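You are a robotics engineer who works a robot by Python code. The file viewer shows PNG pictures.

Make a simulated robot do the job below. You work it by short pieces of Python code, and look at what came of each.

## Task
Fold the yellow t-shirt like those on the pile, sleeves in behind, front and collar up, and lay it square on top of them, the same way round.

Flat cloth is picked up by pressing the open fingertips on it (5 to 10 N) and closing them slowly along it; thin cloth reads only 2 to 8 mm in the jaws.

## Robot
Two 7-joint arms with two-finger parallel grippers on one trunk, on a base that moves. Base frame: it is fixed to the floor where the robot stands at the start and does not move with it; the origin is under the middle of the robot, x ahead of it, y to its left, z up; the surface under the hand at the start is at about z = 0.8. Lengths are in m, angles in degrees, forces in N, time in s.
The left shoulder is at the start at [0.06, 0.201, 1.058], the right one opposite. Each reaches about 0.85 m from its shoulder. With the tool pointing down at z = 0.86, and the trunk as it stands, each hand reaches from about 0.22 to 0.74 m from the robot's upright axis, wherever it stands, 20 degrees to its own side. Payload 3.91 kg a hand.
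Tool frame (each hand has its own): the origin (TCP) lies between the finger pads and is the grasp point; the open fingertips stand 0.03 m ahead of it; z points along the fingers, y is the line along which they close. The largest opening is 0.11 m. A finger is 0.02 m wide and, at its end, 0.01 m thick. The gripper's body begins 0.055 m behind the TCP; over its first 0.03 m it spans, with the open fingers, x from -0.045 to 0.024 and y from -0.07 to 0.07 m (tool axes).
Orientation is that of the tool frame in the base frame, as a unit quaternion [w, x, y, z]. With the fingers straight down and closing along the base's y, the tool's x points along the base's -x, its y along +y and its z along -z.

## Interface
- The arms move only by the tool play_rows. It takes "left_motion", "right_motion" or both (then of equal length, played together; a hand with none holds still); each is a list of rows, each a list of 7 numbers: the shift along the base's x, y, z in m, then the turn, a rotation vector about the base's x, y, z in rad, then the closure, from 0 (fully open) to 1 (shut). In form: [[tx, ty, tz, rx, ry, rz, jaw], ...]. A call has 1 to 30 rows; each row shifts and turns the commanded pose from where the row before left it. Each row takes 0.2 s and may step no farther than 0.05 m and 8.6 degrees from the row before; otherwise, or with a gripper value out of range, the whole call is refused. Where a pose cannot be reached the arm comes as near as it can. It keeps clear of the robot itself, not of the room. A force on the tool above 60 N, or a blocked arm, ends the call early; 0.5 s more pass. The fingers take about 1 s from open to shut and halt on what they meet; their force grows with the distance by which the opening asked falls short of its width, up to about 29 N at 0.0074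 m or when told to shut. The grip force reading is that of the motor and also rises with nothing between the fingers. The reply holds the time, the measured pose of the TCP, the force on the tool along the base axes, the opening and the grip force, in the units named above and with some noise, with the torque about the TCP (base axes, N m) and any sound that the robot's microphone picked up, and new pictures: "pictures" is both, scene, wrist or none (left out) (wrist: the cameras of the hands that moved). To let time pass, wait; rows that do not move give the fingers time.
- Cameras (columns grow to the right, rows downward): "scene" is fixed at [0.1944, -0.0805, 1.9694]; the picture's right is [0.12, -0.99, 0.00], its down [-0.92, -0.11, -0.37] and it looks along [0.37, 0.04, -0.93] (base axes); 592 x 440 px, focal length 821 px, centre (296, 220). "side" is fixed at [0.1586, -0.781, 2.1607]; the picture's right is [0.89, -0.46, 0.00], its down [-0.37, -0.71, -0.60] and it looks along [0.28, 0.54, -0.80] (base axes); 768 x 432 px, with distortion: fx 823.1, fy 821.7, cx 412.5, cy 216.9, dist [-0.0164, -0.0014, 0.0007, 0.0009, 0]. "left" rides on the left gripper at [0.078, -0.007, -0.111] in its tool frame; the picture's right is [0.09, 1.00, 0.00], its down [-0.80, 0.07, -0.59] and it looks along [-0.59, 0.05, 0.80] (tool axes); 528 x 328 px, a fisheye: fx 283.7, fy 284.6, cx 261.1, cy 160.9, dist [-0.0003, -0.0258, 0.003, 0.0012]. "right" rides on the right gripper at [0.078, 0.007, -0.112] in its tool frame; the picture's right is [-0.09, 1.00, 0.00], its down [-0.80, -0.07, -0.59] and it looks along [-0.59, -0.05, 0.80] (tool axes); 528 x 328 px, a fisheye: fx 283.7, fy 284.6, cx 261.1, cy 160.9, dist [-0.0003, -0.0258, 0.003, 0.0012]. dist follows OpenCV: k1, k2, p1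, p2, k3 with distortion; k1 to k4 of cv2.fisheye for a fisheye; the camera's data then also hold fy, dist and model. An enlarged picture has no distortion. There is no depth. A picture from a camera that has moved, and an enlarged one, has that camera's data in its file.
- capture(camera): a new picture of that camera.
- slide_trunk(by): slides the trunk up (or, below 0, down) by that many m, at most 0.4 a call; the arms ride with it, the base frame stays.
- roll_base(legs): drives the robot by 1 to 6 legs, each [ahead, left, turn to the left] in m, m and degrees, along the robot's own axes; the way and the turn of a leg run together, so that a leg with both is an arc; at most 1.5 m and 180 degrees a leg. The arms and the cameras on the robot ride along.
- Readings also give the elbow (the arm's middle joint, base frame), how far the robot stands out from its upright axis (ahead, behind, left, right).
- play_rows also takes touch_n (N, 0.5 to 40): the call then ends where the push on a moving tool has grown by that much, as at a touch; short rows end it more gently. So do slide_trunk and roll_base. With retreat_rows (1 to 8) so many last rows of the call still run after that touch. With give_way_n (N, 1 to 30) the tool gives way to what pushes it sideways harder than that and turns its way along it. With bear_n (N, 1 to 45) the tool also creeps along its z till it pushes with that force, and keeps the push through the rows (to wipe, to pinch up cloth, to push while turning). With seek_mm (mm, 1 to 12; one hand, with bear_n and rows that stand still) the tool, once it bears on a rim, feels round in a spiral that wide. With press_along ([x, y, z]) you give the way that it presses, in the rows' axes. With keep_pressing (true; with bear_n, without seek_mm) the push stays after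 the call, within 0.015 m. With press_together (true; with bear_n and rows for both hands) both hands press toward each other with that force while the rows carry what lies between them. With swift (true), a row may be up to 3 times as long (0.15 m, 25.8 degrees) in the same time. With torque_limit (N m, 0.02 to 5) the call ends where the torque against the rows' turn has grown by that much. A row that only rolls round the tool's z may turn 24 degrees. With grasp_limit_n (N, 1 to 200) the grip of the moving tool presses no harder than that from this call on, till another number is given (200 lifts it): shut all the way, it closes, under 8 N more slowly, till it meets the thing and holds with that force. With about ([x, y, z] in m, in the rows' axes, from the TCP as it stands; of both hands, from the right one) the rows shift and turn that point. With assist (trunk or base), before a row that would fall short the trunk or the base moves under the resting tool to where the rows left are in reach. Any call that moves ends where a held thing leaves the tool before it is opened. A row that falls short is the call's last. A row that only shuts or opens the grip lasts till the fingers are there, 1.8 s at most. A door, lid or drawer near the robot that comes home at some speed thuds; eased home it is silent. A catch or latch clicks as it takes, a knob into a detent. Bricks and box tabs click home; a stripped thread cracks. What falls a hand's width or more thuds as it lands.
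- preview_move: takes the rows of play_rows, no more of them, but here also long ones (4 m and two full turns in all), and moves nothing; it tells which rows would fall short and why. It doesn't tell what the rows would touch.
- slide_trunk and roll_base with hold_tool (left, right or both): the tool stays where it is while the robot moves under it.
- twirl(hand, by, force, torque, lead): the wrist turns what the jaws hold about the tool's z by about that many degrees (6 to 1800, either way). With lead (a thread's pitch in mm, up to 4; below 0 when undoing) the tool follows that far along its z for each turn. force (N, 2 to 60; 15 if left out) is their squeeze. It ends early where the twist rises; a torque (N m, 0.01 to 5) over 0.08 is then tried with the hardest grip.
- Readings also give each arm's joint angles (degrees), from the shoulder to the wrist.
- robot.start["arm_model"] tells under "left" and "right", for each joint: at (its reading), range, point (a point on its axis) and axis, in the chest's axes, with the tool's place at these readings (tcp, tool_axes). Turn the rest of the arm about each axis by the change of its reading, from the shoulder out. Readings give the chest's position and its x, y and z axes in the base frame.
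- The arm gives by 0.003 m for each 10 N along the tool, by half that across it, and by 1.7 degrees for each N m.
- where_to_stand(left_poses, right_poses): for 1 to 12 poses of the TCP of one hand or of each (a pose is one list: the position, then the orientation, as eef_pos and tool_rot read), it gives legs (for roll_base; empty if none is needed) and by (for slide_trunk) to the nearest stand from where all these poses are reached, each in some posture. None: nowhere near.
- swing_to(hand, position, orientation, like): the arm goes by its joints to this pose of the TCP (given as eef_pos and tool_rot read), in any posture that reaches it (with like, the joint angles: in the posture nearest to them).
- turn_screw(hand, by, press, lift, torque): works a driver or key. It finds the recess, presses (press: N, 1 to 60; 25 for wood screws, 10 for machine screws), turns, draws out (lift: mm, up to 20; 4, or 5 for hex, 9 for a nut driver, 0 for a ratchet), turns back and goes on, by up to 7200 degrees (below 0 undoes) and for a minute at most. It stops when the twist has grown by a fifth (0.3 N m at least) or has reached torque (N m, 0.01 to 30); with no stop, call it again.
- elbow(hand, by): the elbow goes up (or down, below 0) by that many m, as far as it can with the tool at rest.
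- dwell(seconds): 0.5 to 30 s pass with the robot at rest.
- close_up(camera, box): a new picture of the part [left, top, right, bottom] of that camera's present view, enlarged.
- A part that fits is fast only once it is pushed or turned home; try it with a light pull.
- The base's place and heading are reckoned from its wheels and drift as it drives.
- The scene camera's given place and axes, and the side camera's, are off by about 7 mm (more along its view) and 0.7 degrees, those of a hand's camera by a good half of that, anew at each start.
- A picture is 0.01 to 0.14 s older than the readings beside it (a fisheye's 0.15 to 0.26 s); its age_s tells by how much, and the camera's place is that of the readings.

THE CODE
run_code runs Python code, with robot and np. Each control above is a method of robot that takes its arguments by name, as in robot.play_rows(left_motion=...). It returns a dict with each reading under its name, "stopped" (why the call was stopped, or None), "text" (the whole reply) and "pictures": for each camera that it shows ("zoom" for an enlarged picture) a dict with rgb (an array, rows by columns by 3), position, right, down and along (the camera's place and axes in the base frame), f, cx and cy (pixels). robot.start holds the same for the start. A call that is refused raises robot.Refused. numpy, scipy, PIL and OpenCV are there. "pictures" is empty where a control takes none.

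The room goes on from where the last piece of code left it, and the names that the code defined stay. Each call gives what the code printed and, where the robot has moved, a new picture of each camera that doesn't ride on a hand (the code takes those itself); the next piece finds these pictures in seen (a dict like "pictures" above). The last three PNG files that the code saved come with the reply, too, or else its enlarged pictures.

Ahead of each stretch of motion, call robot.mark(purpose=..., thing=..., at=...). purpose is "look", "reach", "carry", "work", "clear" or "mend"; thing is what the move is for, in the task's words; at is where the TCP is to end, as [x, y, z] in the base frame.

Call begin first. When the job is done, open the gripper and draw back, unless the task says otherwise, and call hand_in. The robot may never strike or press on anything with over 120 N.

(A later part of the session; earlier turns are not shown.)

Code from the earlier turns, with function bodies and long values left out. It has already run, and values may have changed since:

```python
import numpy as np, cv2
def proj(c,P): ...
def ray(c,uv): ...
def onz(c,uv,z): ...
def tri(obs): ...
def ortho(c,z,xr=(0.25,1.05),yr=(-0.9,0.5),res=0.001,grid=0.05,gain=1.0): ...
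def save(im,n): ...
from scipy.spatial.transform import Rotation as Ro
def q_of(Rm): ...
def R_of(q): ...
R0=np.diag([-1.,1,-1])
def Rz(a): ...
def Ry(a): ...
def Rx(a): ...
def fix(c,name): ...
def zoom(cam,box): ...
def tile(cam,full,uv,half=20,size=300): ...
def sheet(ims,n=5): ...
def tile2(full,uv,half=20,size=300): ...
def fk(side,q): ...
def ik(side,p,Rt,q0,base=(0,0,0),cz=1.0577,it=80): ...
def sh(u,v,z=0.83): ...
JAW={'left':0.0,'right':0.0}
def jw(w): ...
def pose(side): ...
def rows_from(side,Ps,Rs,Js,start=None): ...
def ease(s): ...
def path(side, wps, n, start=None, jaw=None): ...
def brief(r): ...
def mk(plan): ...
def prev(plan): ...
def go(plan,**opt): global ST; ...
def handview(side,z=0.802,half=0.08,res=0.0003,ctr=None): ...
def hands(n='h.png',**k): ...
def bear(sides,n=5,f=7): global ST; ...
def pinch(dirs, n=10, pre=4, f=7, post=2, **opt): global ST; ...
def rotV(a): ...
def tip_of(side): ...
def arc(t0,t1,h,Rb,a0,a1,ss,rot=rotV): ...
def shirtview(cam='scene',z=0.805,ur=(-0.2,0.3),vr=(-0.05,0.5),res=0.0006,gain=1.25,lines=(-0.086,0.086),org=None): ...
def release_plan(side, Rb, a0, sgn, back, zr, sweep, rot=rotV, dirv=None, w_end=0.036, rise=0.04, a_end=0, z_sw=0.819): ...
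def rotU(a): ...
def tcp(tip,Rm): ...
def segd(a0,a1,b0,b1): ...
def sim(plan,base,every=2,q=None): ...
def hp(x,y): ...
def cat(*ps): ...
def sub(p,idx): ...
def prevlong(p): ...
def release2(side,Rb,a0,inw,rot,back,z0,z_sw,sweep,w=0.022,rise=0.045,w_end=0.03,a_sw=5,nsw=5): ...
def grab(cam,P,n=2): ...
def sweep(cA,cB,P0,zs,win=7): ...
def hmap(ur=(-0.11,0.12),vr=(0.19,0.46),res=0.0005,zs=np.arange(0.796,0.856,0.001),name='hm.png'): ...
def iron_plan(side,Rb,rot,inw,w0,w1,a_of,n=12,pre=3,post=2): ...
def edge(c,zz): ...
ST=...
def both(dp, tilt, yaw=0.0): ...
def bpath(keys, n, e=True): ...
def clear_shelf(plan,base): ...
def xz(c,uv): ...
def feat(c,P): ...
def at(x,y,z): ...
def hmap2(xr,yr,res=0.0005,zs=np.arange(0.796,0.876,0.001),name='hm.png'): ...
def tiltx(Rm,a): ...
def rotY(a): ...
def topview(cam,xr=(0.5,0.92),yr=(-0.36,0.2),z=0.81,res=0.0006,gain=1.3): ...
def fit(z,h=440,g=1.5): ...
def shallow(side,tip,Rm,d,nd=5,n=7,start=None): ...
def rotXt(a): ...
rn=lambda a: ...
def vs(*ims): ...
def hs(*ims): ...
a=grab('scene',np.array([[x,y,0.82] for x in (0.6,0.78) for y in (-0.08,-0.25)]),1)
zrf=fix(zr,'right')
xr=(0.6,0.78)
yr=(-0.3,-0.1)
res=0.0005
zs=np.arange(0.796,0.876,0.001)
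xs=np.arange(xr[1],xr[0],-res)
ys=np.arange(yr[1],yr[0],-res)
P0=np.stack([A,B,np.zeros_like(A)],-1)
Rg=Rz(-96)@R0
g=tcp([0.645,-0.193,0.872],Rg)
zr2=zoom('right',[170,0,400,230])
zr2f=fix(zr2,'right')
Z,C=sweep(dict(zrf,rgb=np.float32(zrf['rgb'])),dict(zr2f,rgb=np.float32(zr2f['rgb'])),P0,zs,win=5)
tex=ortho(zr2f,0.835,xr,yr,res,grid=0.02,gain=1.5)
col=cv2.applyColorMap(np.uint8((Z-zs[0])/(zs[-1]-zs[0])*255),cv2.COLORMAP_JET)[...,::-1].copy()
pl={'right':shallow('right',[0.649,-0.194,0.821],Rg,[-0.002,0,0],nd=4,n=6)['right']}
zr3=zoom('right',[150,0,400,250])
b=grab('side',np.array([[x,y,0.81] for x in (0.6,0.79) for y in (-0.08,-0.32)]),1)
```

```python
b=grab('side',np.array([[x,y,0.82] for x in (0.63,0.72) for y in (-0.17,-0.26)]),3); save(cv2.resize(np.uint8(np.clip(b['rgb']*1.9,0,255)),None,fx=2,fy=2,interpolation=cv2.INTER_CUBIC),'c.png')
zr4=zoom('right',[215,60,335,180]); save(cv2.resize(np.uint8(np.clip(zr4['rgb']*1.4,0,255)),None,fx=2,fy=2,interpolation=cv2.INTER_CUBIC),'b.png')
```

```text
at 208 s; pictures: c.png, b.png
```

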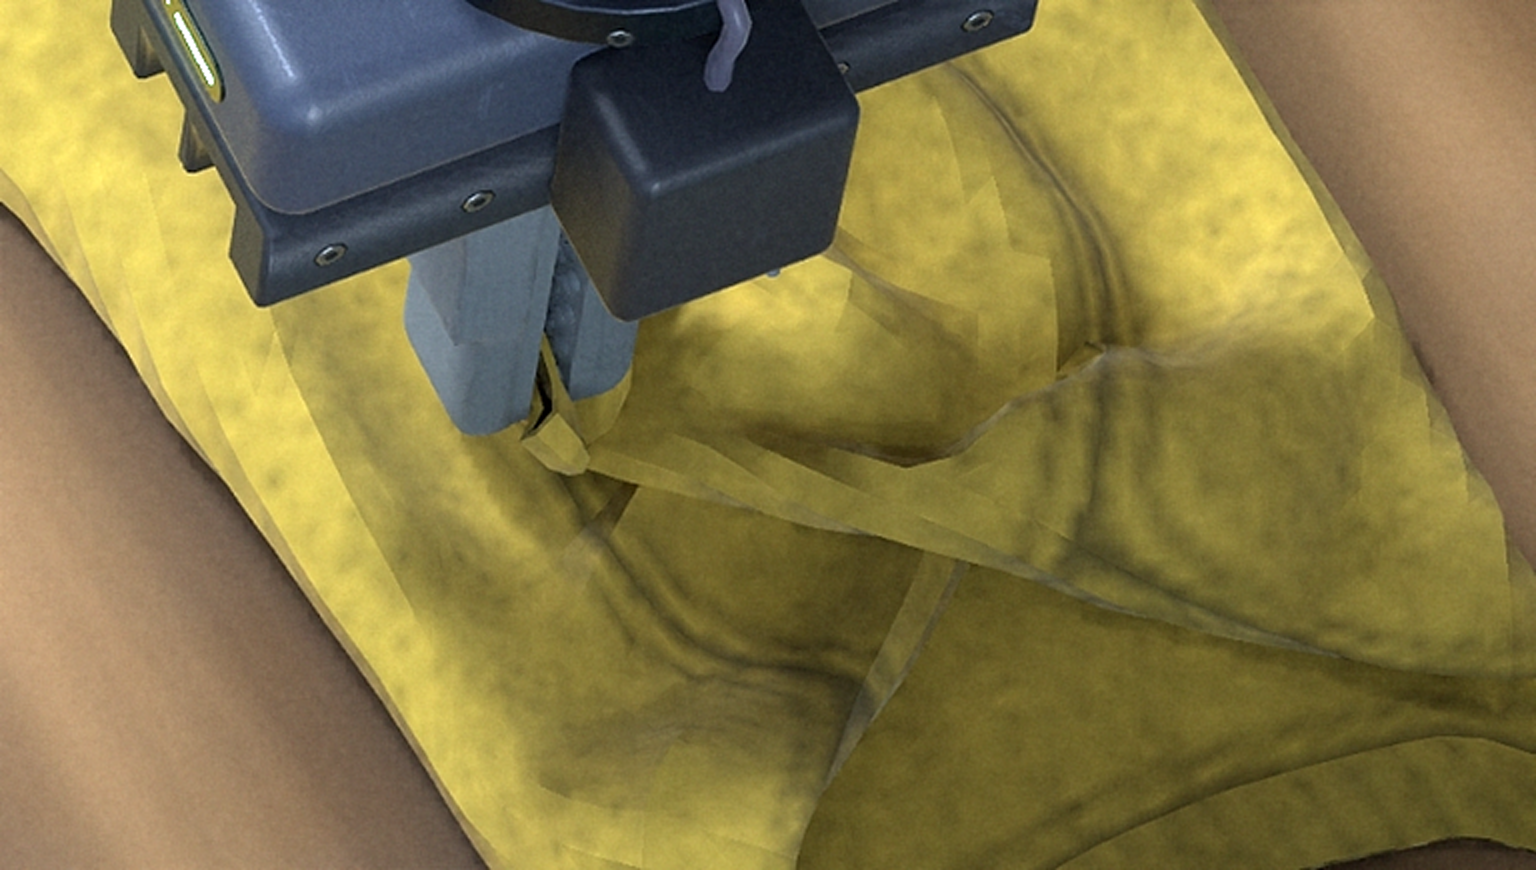

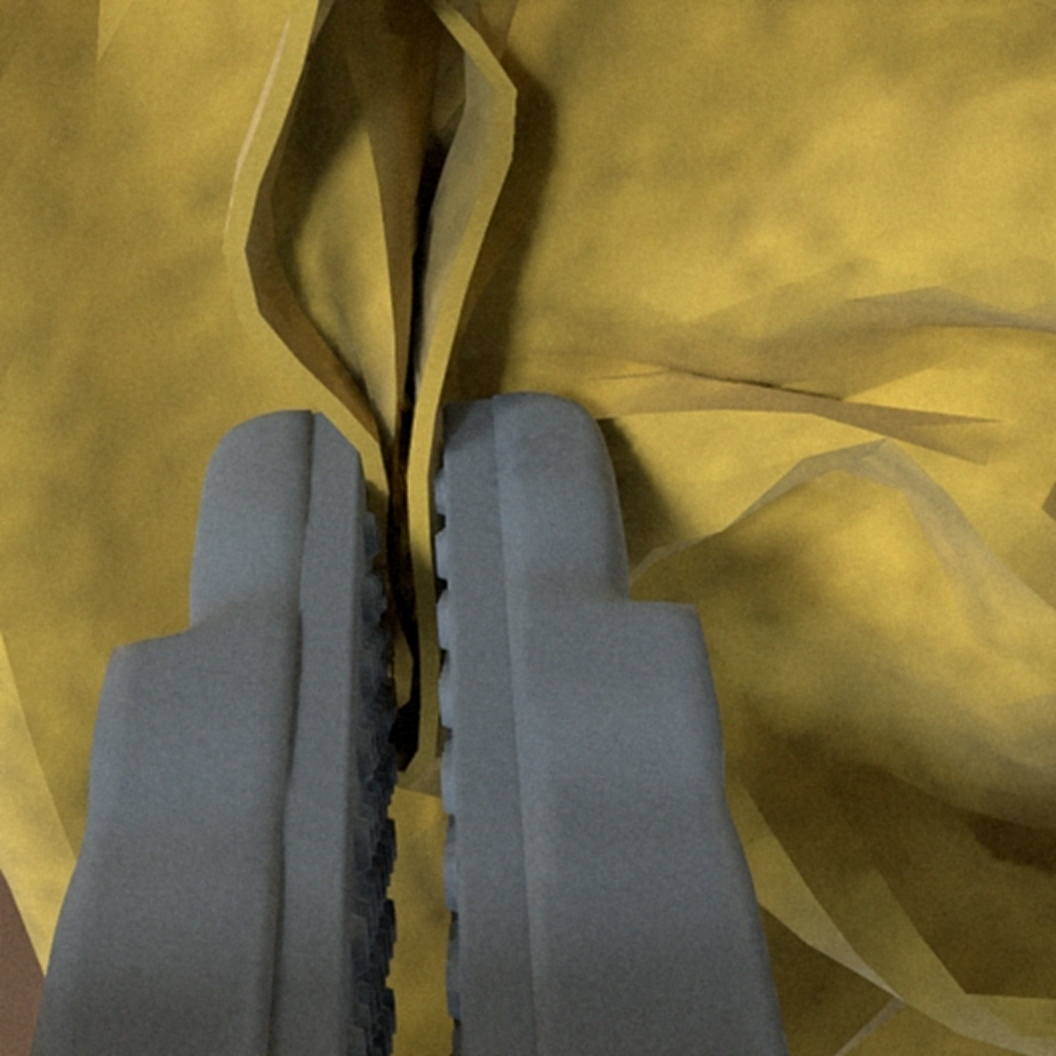

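```python
def tiltto(a,ang):
    # top of the tool leans by a degrees toward the horizontal direction at angle ang (deg from +x)
    d=np.array([np.cos(np.radians(ang)),np.sin(np.radians(ang)),0]); return Ro.from_rotvec(np.cross([0,0,1],d)*np.radians(a)).as_matrix()
R1_=tiltto(12,150)@Rz(-114)@R0
pl={'right':path('right',[(0.5,tcp([0.644,-0.186,0.834],tiltto(6,150)@Rz(-105)@R0),tiltto(6,150)@Rz(-105)@R0,1.0),(1,tcp([0.639,-0.170,0.838],R1_),R1_,1.0)],6)}
robot.mark(purpose='mend',thing='far sleeve of the yellow t-shirt',at=[float(v) for v in pl['right'][0][-1]])
r=go(pl)
def sleeve_views():
    zr3=zoom('right',[150,0,400,250]); save(cv2.resize(np.uint8(np.clip(zr3['rgb']*1.3,0,255)),None,fx=1.6,fy=1.6,interpolation=cv2.INTER_CUBIC),'b.png')
    b=grab('side',np.array([[x,y,0.81] for x in (0.6,0.79) for y in (-0.08,-0.32)]),2); save(cv2.resize(np.uint8(np.clip(b['rgb']*1.6,0,255)),None,fx=1.8,fy=1.8,interpolation=cv2.INTER_CUBIC),'c.png')
    save(topview('scene',xr=(0.54,0.86),yr=(-0.36,0.18)),'a.png')
sleeve_views()
```

```text
t 209.3 stopped None
left [0.6518 0.0757 0.92  ] uv 0.0 0.3464 z_t [ 0.004 -0.004 -1.   ] F [-0.3, -0.3, -0.6] w 0.0302 g 0.0 q [9.5, 34.0, 16.6, 101.4, -37.2, 53.3, -50.0] elb [0.44, 0.217, 1.311]
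right [ 0.6343 -0.1672  0.8673] uv -0.0445 0.1069 z_t [ 0.18  -0.099 -0.979] F [0.0, -0.5, 0.0] w 0.0038 g 29.0 q [-62.1, 66.3, -54.5, 101.1, 38.2, 36.2, 105.4] elb [0.371, -0.096, 1.28]
  > right joints allow a turn about the tool's z of: [80.0, -350.0]
at 209 s; pictures: scene, side, b.png, c.png, a.png
```

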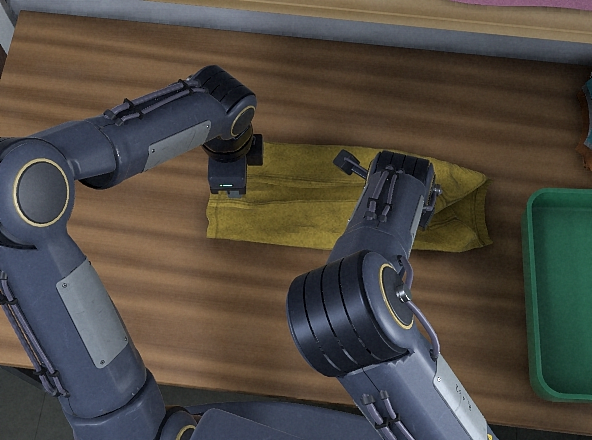

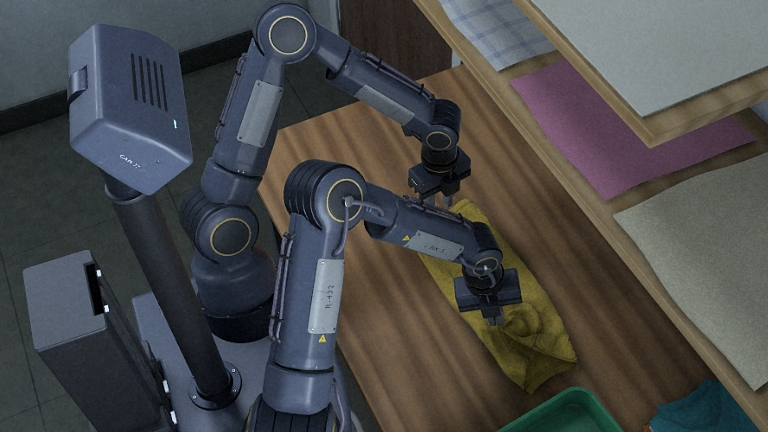

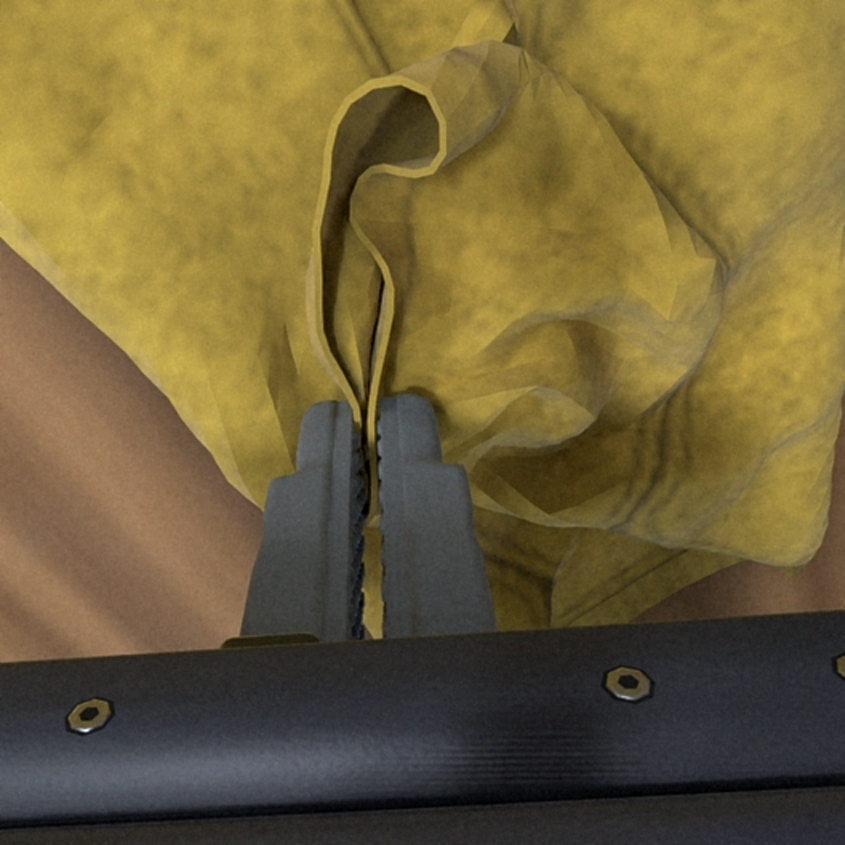

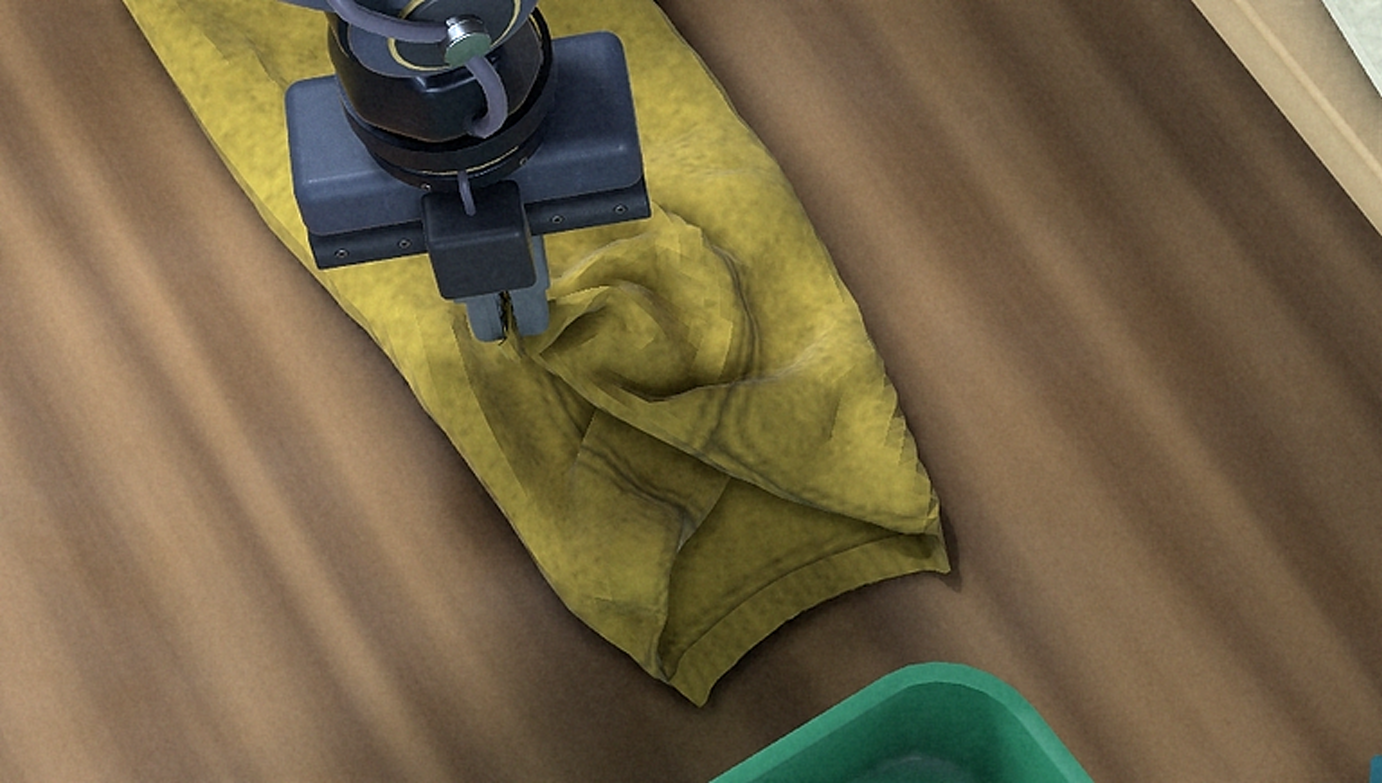

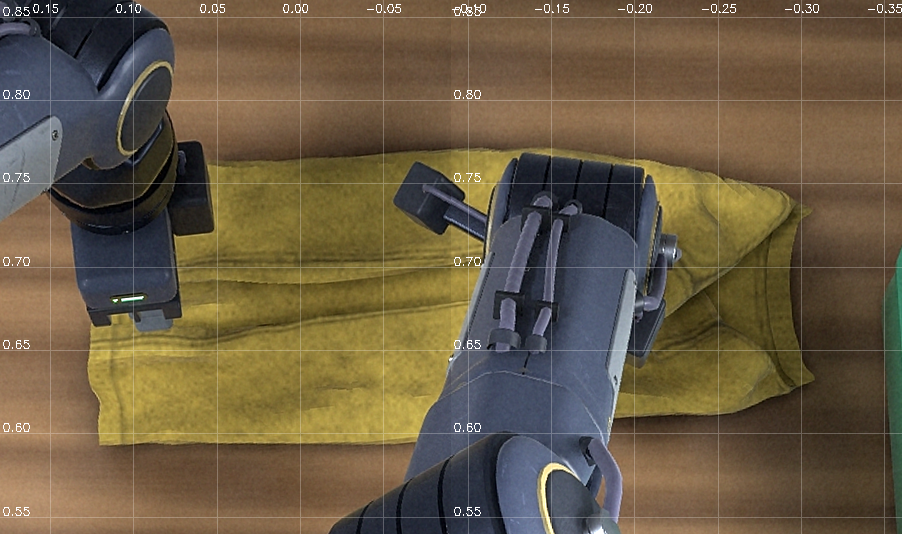

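```python
RRf=Rz(-103)@R0
rs=lambda a:tiltto(a,167)
Ra_=rs(10)@Rz(-106)@R0; Rb_=rs(38)@RRf
pl={'right':path('right',[(0.5,tcp([0.672,-0.217,0.846],Ra_),Ra_,1.0),(0.75,tcp([0.674,-0.224,0.834],rs(24)@RRf),rs(24)@RRf,1.0),(1,tcp([0.666,-0.219,0.822],Rb_),Rb_,1.0)],11)}
robot.mark(purpose='mend',thing='far sleeve of the yellow t-shirt',at=[float(v) for v in pl['right'][0][-1]])
r=go(pl); sleeve_views()
```

```text
t 211.9 stopped None
left [0.6517 0.0754 0.9201] uv -0.0001 0.3461 z_t [ 0.004 -0.004 -1.   ] F [-0.2, -0.3, -0.5] w 0.0302 g 0.1 q [9.5, 34.0, 16.6, 101.5, -37.2, 53.3, -50.0] elb [0.44, 0.217, 1.311]
right [ 0.6468 -0.2152  0.8452] uv -0.0374 0.0578 z_t [ 0.601 -0.138 -0.787] F [-0.3, -0.2, 0.4] w 0.0036 g 28.8 q [-48.4, 58.3, -34.3, 118.2, 38.9, -17.3, 85.7] elb [0.411, -0.169, 1.299]
  > right joints allow a turn about the tool's z of: [190.0, -250.0]
at 212 s; pictures: scene, side, b.png, c.png, a.png
```

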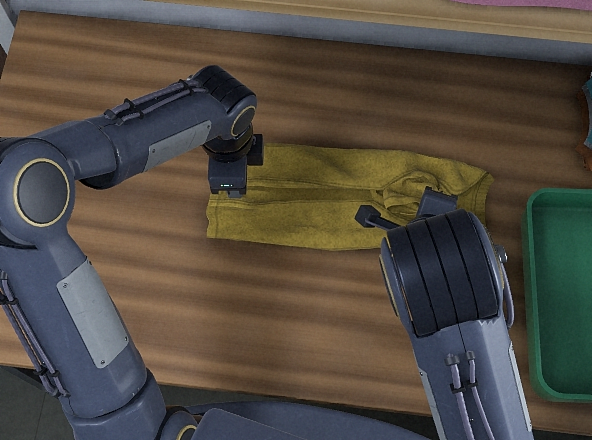

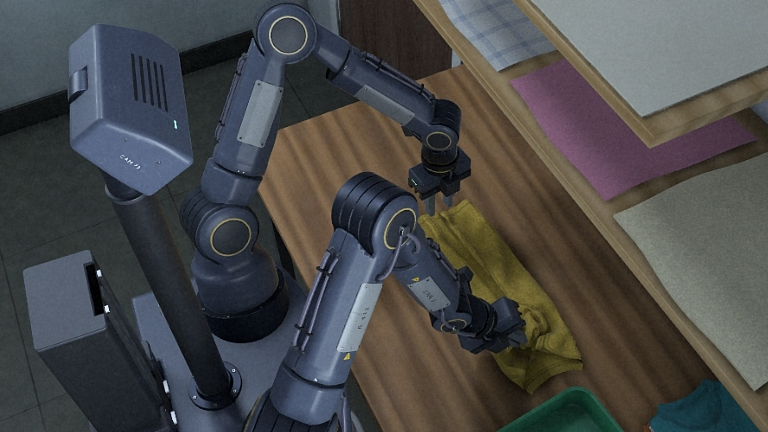

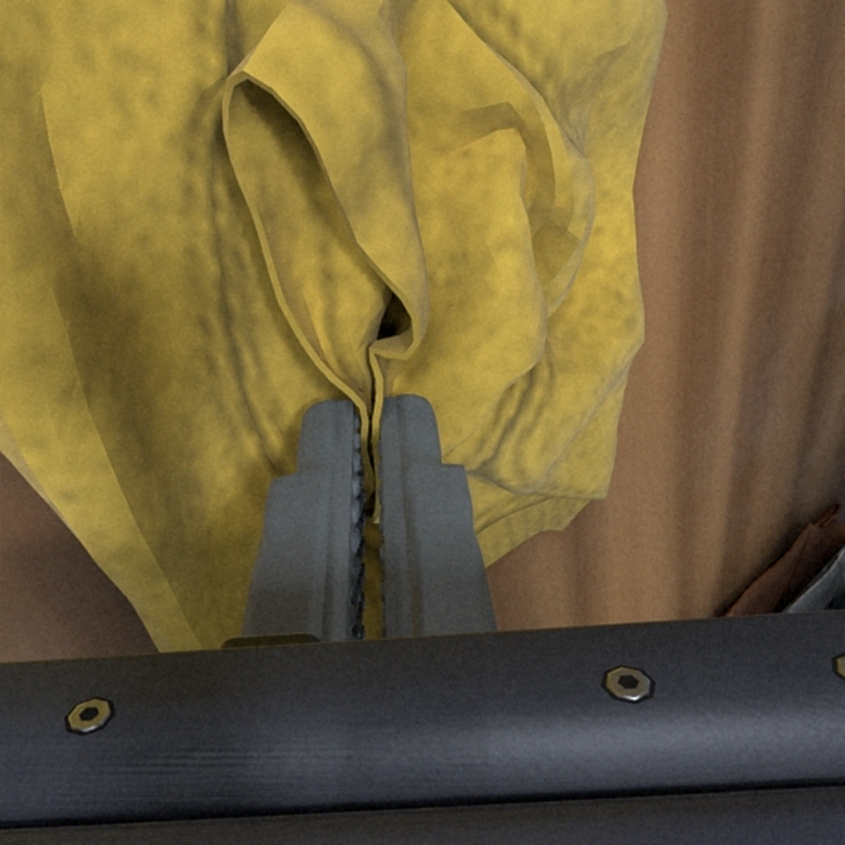

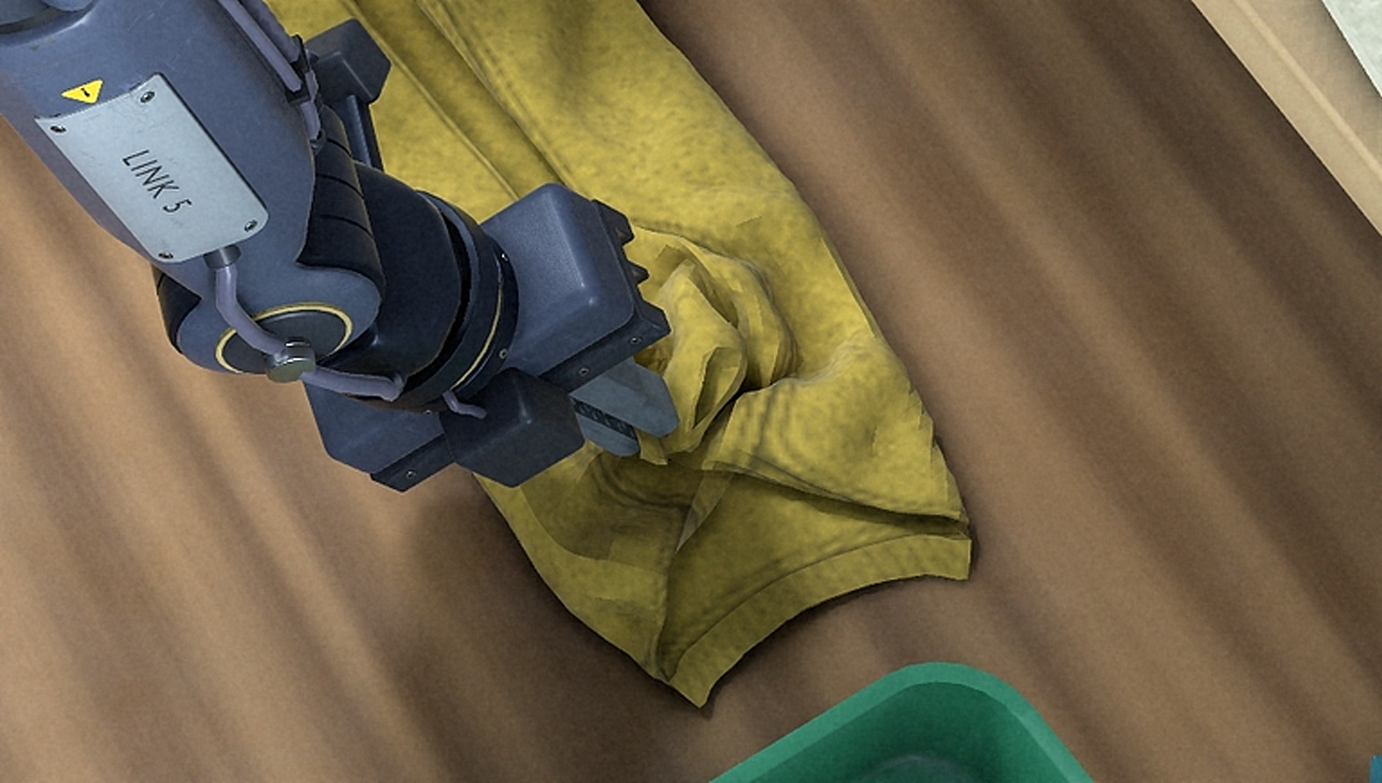

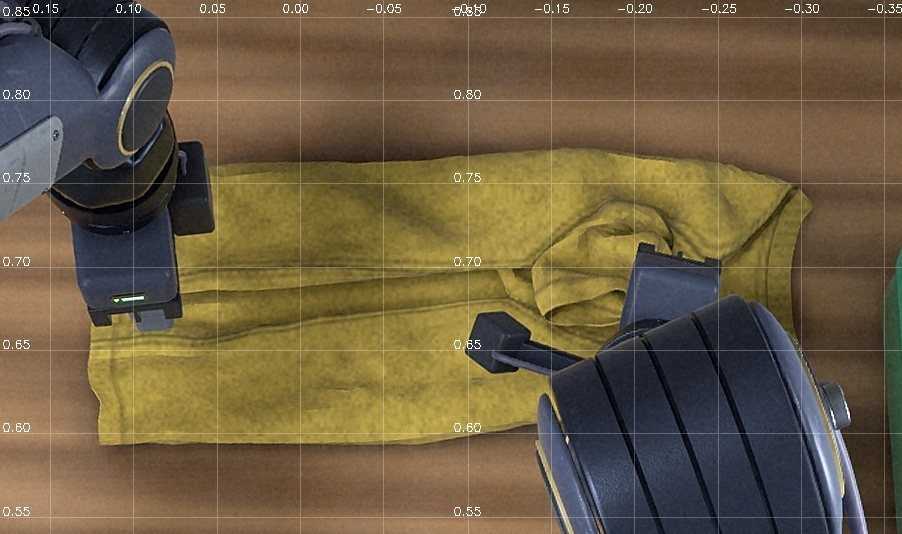

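```python
print(ST['time'],tip_of('right'),JAW)
inw=np.array([np.cos(np.radians(163)),np.sin(np.radians(163)),0])
pl={'right':release2('right',RRf,38,inw,rs,0.0,0.832,0.823,0.034,w=0.024,rise=0.05)}
P,Rr_,J=pl['right']
print(np.round([(p+0.03*Q[:,2])[2]-abs(Q[2,1])*((1-j)*0.11/2+0.01) for p,Q,j in zip(P,Rr_,J)],3),np.round(P[-1],3))
robot.mark(purpose='clear',thing='far sleeve of the yellow t-shirt',at=[float(v) for v in P[-1]])
r=go(pl)
zr3=zoom('right',[170,0,430,260]); save(cv2.resize(np.uint8(np.clip(zr3['rgb']*1.3,0,255)),None,fx=1.8,fy=1.8,interpolation=cv2.INTER_CUBIC),'b.png')
b=grab('side',np.array([[x,y,0.81] for x in (0.6,0.79) for y in (-0.08,-0.32)]),2); save(cv2.resize(np.uint8(np.clip(b['rgb']*1.6,0,255)),None,fx=1.8,fy=1.8,interpolation=cv2.INTER_CUBIC),'c.png')
b,cr=handview('right',z=0.825,half=0.1,res=0.0003,ctr=[0.68,-0.21]); save(b,'a.png')
```

```text
211.9 [ 0.66482577 -0.21933567  0.82157866] {'left': 0.7272727272727273, 'right': 1.0}
[0.815 0.814 0.809 0.811 0.814 0.815 0.816 0.816 0.817 0.82  0.82  0.843
 0.873] [ 0.605 -0.202  0.903]
t 215.6 stopped None
left [0.6512 0.0748 0.92  ] uv -0.0007 0.3455 z_t [ 0.004 -0.004 -1.   ] F [-0.2, -0.1, -0.5] w 0.0302 g 0.0 q [9.5, 33.9, 16.6, 101.6, -37.2, 53.3, -49.9] elb [0.439, 0.217, 1.311]
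right [ 0.6065 -0.202   0.9032] uv -0.076 0.0754 z_t [ 0.  0. -1.] F [-0.2, -0.3, 0.1] w 0.0296 g 0.1 q [-57.4, 56.9, -55.9, 102.1, 33.5, 49.1, 89.0] elb [0.374, -0.147, 1.313]
  > right joints allow a turn about the tool's z of: [100.0, -330.0]
at 216 s; pictures: scene, side, b.png, c.png, a.png
```

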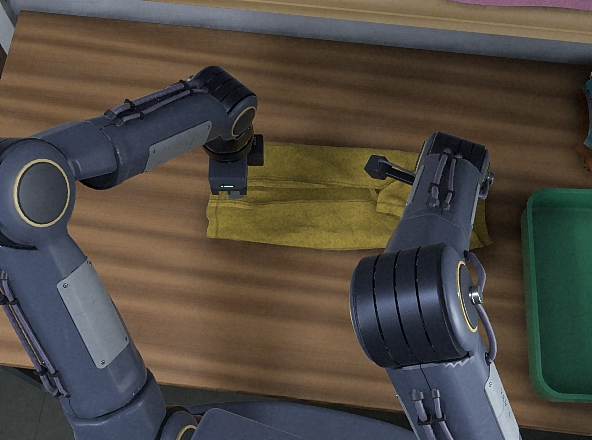

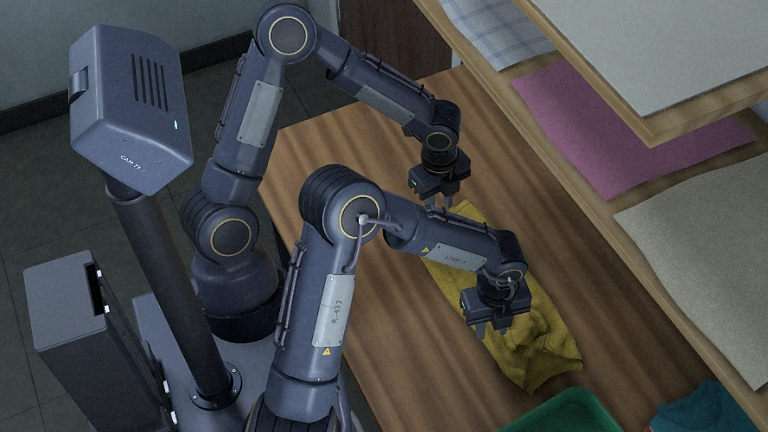

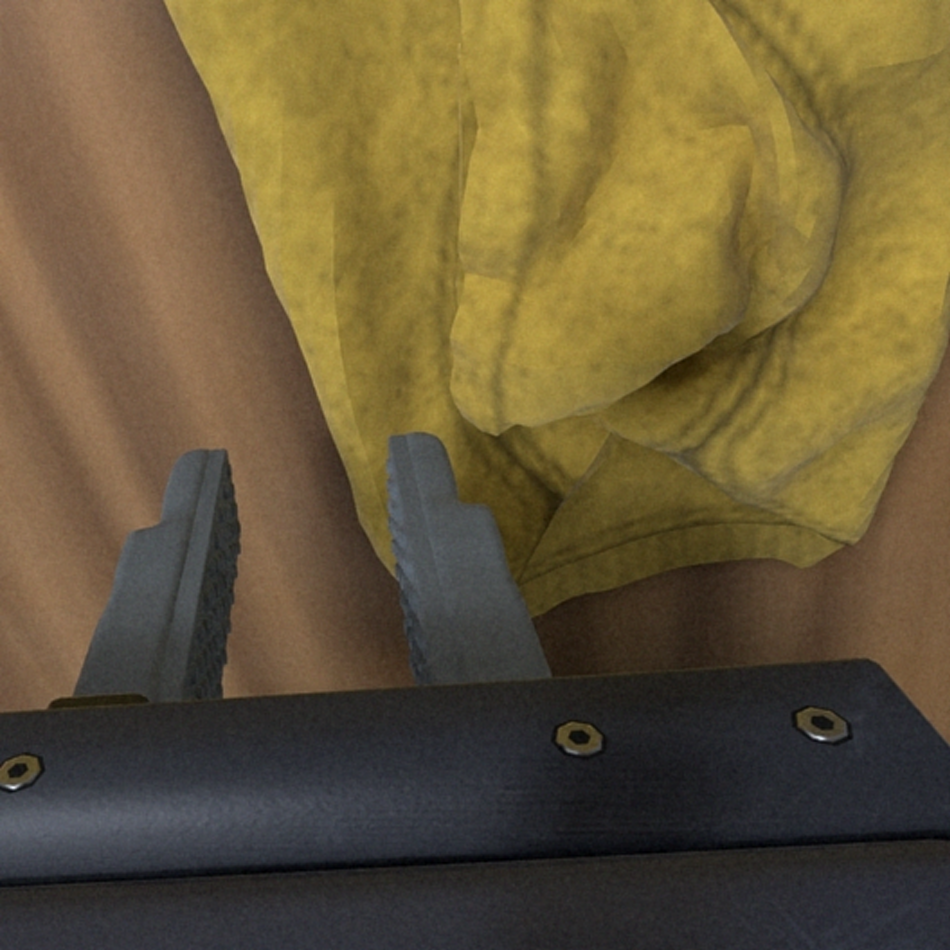

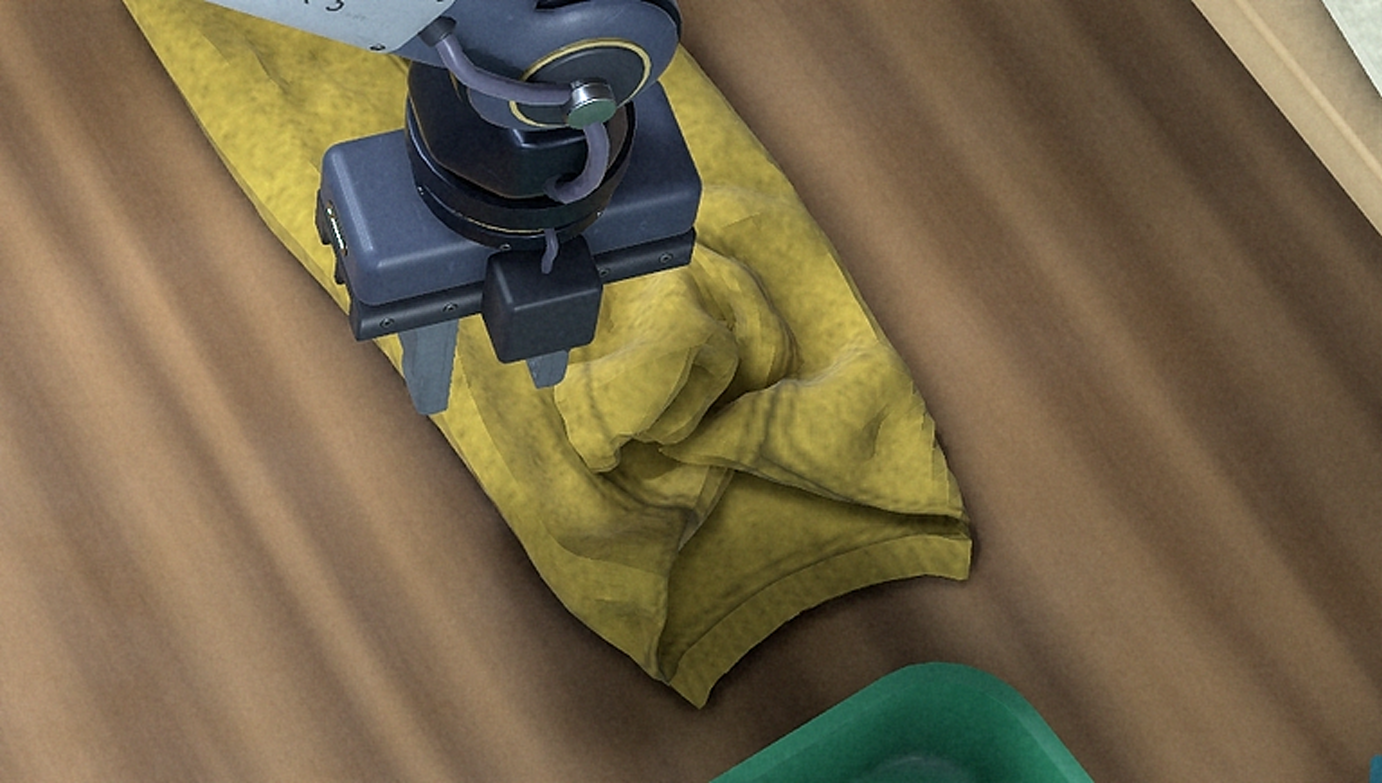

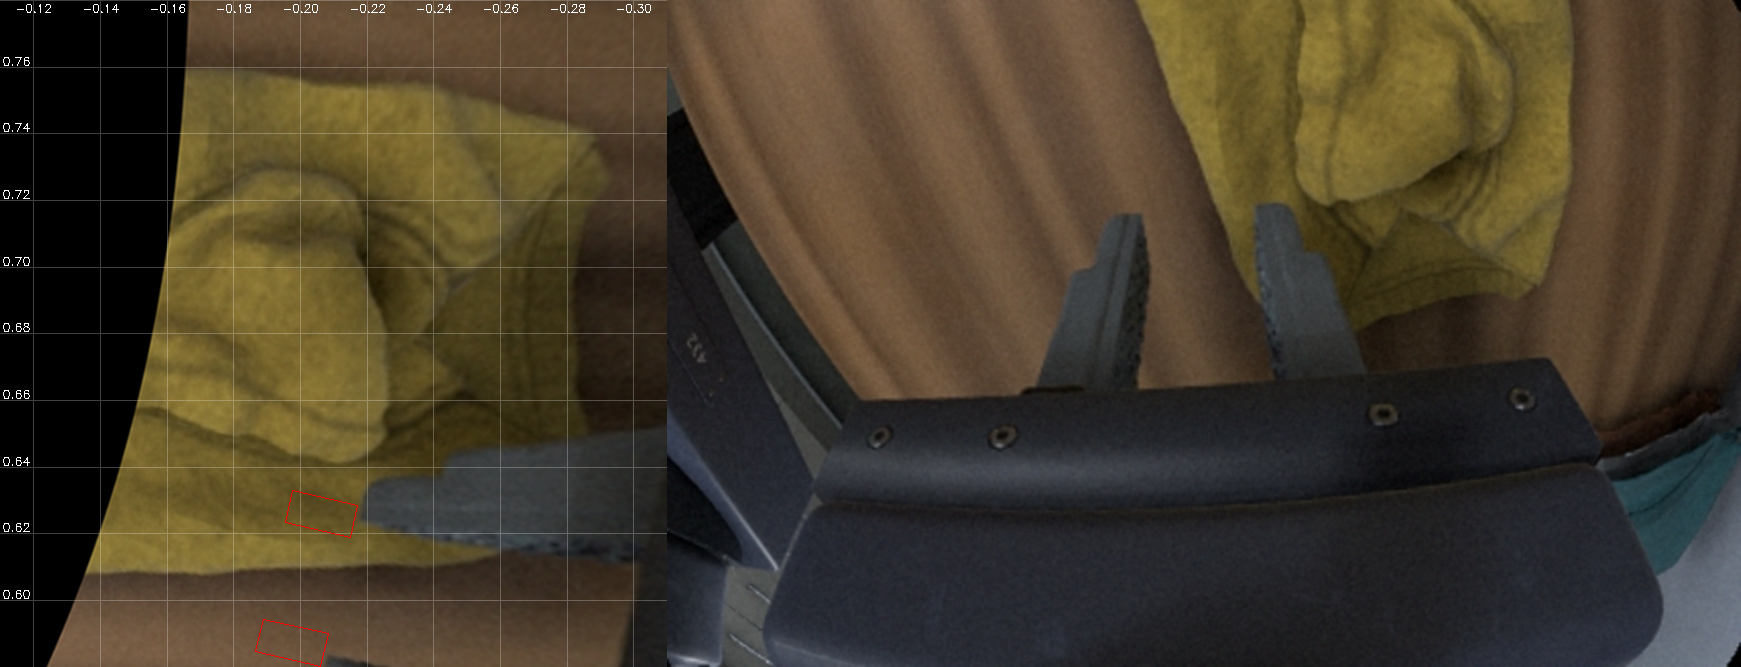

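```python
zr3f=fix(zr3,'right')
bs=grab('side',np.array([[x,y,0.82] for x in (0.62,0.76) for y in (-0.15,-0.28)]),3)
def smap(cA,cB,xr,yr,texcam,name='hm.png',res=0.0005,zs=np.arange(0.796,0.876,0.001),win=6,zt=0.825,sc=2.0):
    xs=np.arange(xr[1],xr[0],-res); ys=np.arange(yr[1],yr[0],-res)
    A,B=np.meshgrid(xs,ys,indexing='ij'); P0=np.stack([A,B,np.zeros_like(A)],-1)
    Z,C=sweep(dict(cA,rgb=np.float32(cA['rgb'])),dict(cB,rgb=np.float32(cB['rgb'])),P0,zs,win=win)
    tex=ortho(dict(texcam,rgb=np.uint8(texcam['rgb'])),zt,xr,yr,res,grid=0.02,gain=1.5)
    col=cv2.applyColorMap(np.uint8((Z-zs[0])/(zs[-1]-zs[0])*255),cv2.COLORMAP_JET)[...,::-1].copy(); col[C<0.3]//=4
    col=cv2.resize(col,None,fx=sc,fy=sc); tex=cv2.resize(tex,None,fx=sc,fy=sc,interpolation=cv2.INTER_CUBIC)
    for i in range(10,len(xs),20):
        for j in range(10,len(ys),20):
            if C[i,j]>0.35: cv2.putText(col,'%d'%round((Z[i,j]-0.8)*1000),(int(j*sc)-9,int(i*sc)+4),0,0.45,(0,0,0),1)
    save(hs(tex,col),name); return Z,C
Z,C=smap(zr3f,bs,(0.6,0.78),(-0.3,-0.14),zr3f)
save(cv2.resize(np.uint8(np.clip(bs['rgb']*1.8,0,255)),None,fx=1.8,fy=1.8,interpolation=cv2.INTER_CUBIC),'c.png')
```

```text
at 216 s; pictures: hm.png, c.png
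```

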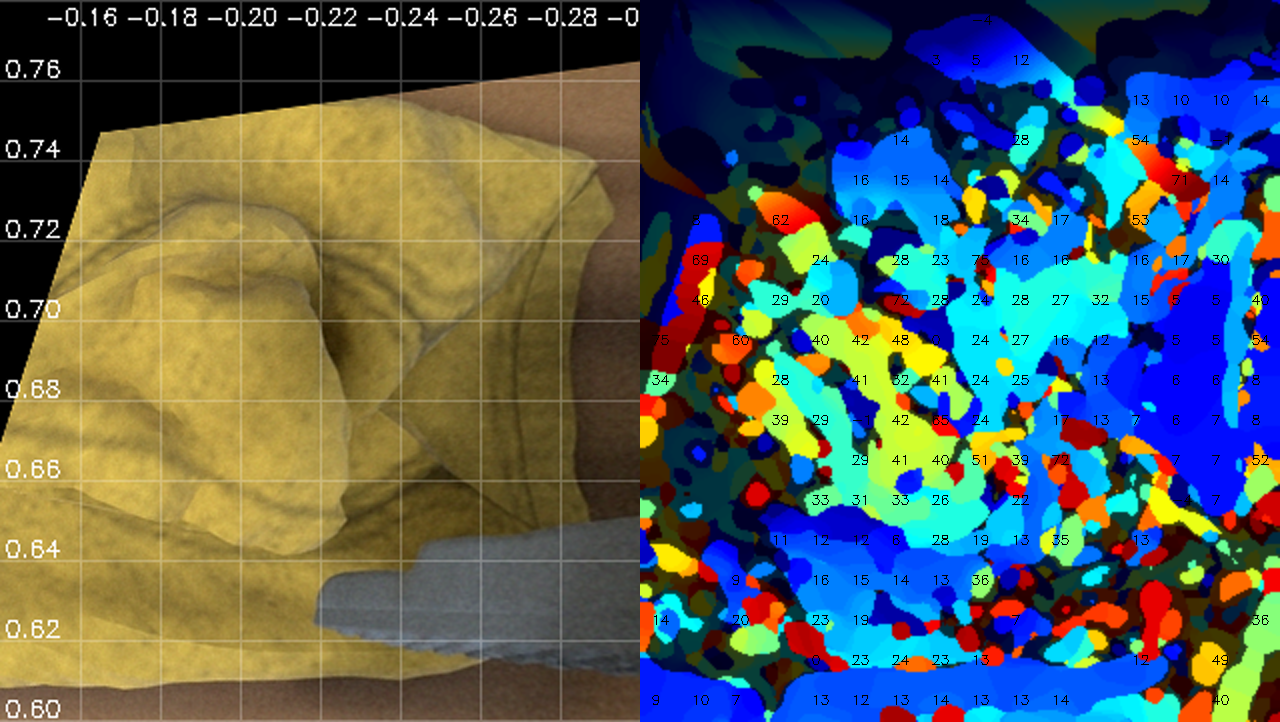

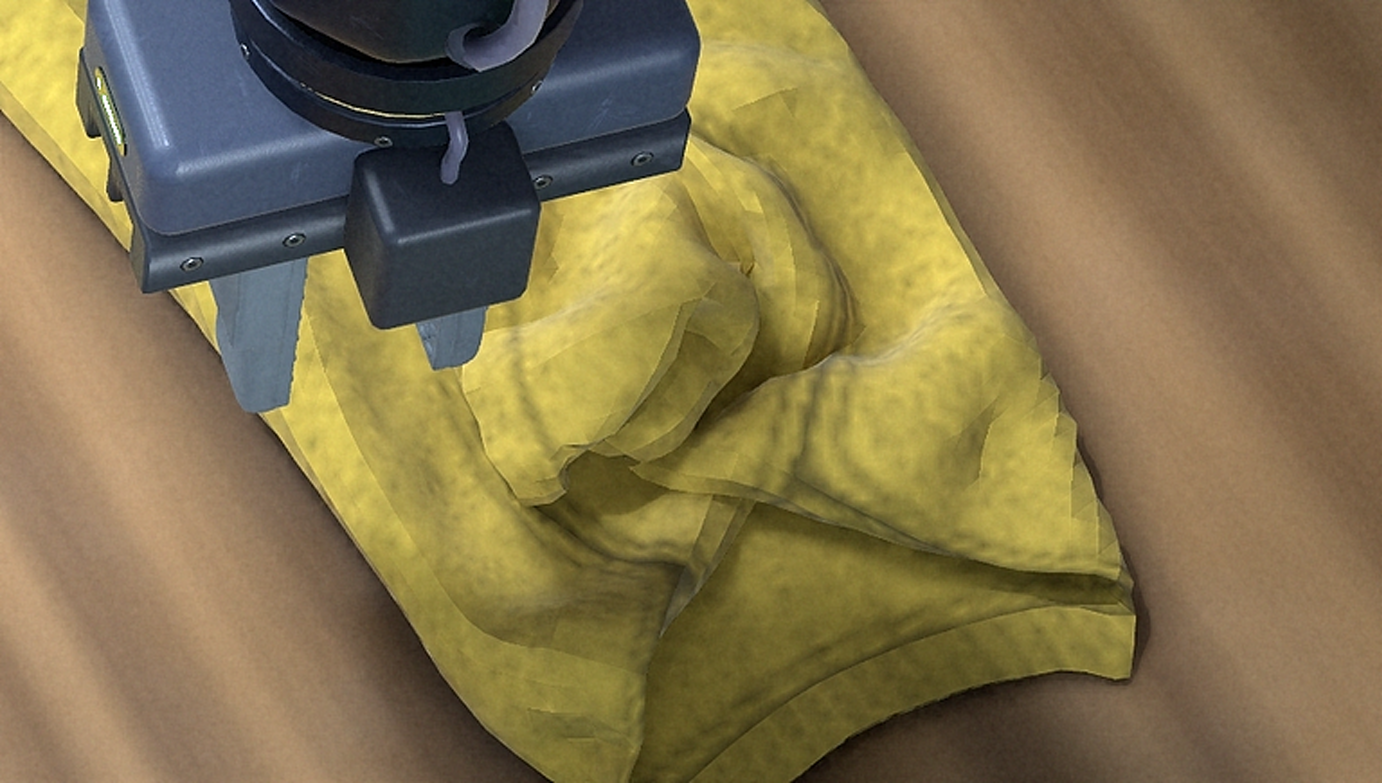

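```python
Ri=Rz(-128)@R0
g=tcp([0.6790,-0.2215,0.858],Ri)
pl={'right':path('right',[(0.55,g+[-0.022,0.004,0.014],Rz(-120)@R0,jw(0.052)),(1,g,Ri,jw(0.052))],7)}
robot.mark(purpose='mend',thing='far sleeve of the yellow t-shirt',at=[float(v) for v in g-[0,0,0.05]])
r=go(pl)
b,cr=handview('right',z=0.828,half=0.07,res=0.00025); save(b,'c.png')
```

```text
t 217.4 stopped None
left [0.651  0.0749 0.9201] uv -0.0009 0.3457 z_t [ 0.006 -0.005 -1.   ] F [-0.3, -0.2, -0.5] w 0.0302 g 0.1 q [9.5, 33.8, 16.6, 101.7, -37.2, 53.3, -49.9] elb [0.439, 0.217, 1.311]
right [ 0.6787 -0.2213  0.8875] uv -0.0064 0.0482 z_t [-0.003 -0.004 -1.   ] F [-0.2, -0.3, 0.1] w 0.0515 g 0.1 q [-48.6, 66.7, -59.0, 86.1, 39.3, 57.1, 110.3] elb [0.428, -0.139, 1.263]
  > right joints allow a turn about the tool's z of: [70.0, -340.0]
at 217 s; pictures: scene, side, c.png
```

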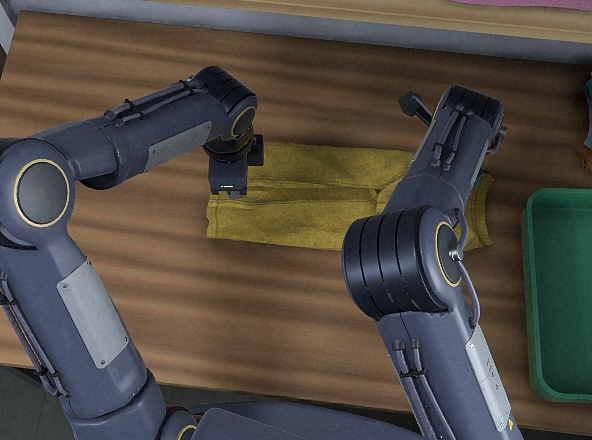

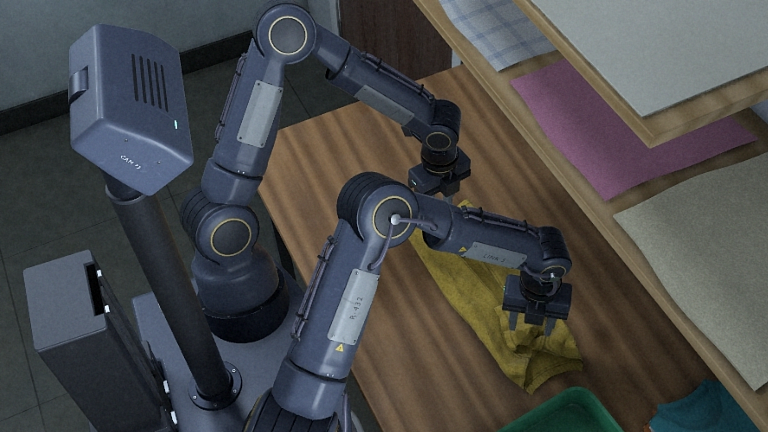

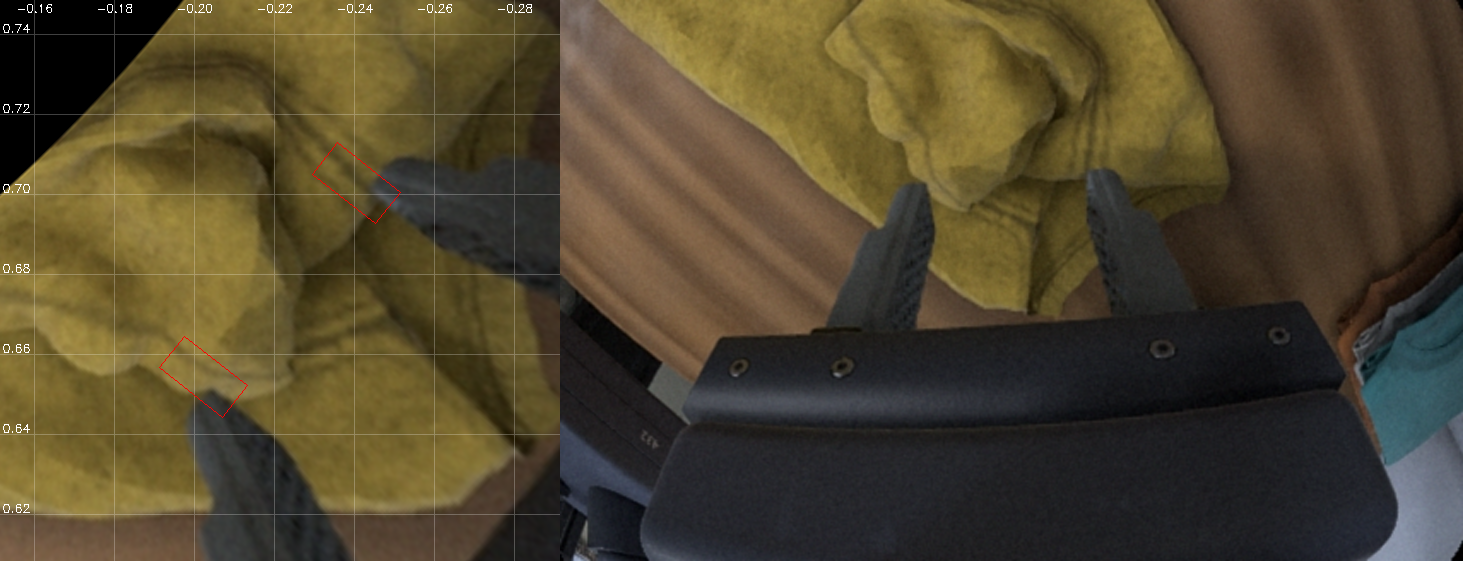

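```python
Ri=Rz(-129)@R0
g=tcp([0.6828,-0.2215,0.811],Ri); p0,_=pose('right')
pl={'right':path('right',[(0.45,np.r_[g[:2],p0[2]-0.012],Ri,jw(0.044)),(1,g,Ri,jw(0.044))],7)}
robot.mark(purpose='mend',thing='far sleeve of the yellow t-shirt',at=[float(v) for v in g])
r=go(pl)
inw=np.array([np.cos(np.radians(141)),np.sin(np.radians(141)),0])
w0=ST['right_grip_width']
pl={'right':iron_plan('right',Ri,Rz,inw,0.044,0.090,lambda w:-7*(w-0.044)/0.046,n=9,pre=4,post=2)}
r=go(pl,bear_n=4,press_along=[0,0,-1])
b,cr=handview('right',z=0.812,half=0.09,res=0.0003); save(b,'a.png')
b=grab('side',np.array([[x,y,0.81] for x in (0.6,0.79) for y in (-0.08,-0.32)]),2); save(cv2.resize(np.uint8(np.clip(b['rgb']*1.6,0,255)),None,fx=1.8,fy=1.8,interpolation=cv2.INTER_CUBIC),'c.png')
```

```text
t 219.3 stopped None
left [0.6509 0.075  0.9201] uv -0.001 0.3458 z_t [ 0.006 -0.005 -1.   ] F [-0.1, -0.3, -0.5] w 0.0302 g 0.0 q [9.5, 33.8, 16.6, 101.7, -37.2, 53.3, -49.9] elb [0.439, 0.217, 1.311]
right [ 0.6823 -0.2215  0.8417] uv -0.0028 0.0476 z_t [ 0.006  0.005 -1.   ] F [0.0, -0.1, 1.0] w 0.0435 g 0.1 q [-45.0, 70.5, -55.2, 86.0, 42.2, 51.5, 108.8] elb [0.448, -0.141, 1.241]
  > right joints allow a turn about the tool's z of: [70.0, -340.0]
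t 222.7 stopped None
left [0.651  0.0749 0.9201] uv -0.0009 0.3457 z_t [ 0.006 -0.005 -1.   ] F [-0.2, -0.3, -0.6] w 0.0302 g 0.0 q [9.5, 33.8, 16.6, 101.6, -37.2, 53.3, -49.9] elb [0.439, 0.217, 1.311]
right [ 0.669  -0.2022  0.8384] uv -0.0139 0.0683 z_t [-0.012 -0.003 -1.   ] F [0.4, -1.5, 3.4] w 0.0897 g 0.1 q [-48.3, 72.0, -56.0, 87.5, 43.9, 52.2, 117.2] elb [0.438, -0.123, 1.238]
  > right joints allow a turn about the tool's z of: [70.0, -360.0]
at 223 s; pictures: scene, side, a.png, c.png
```

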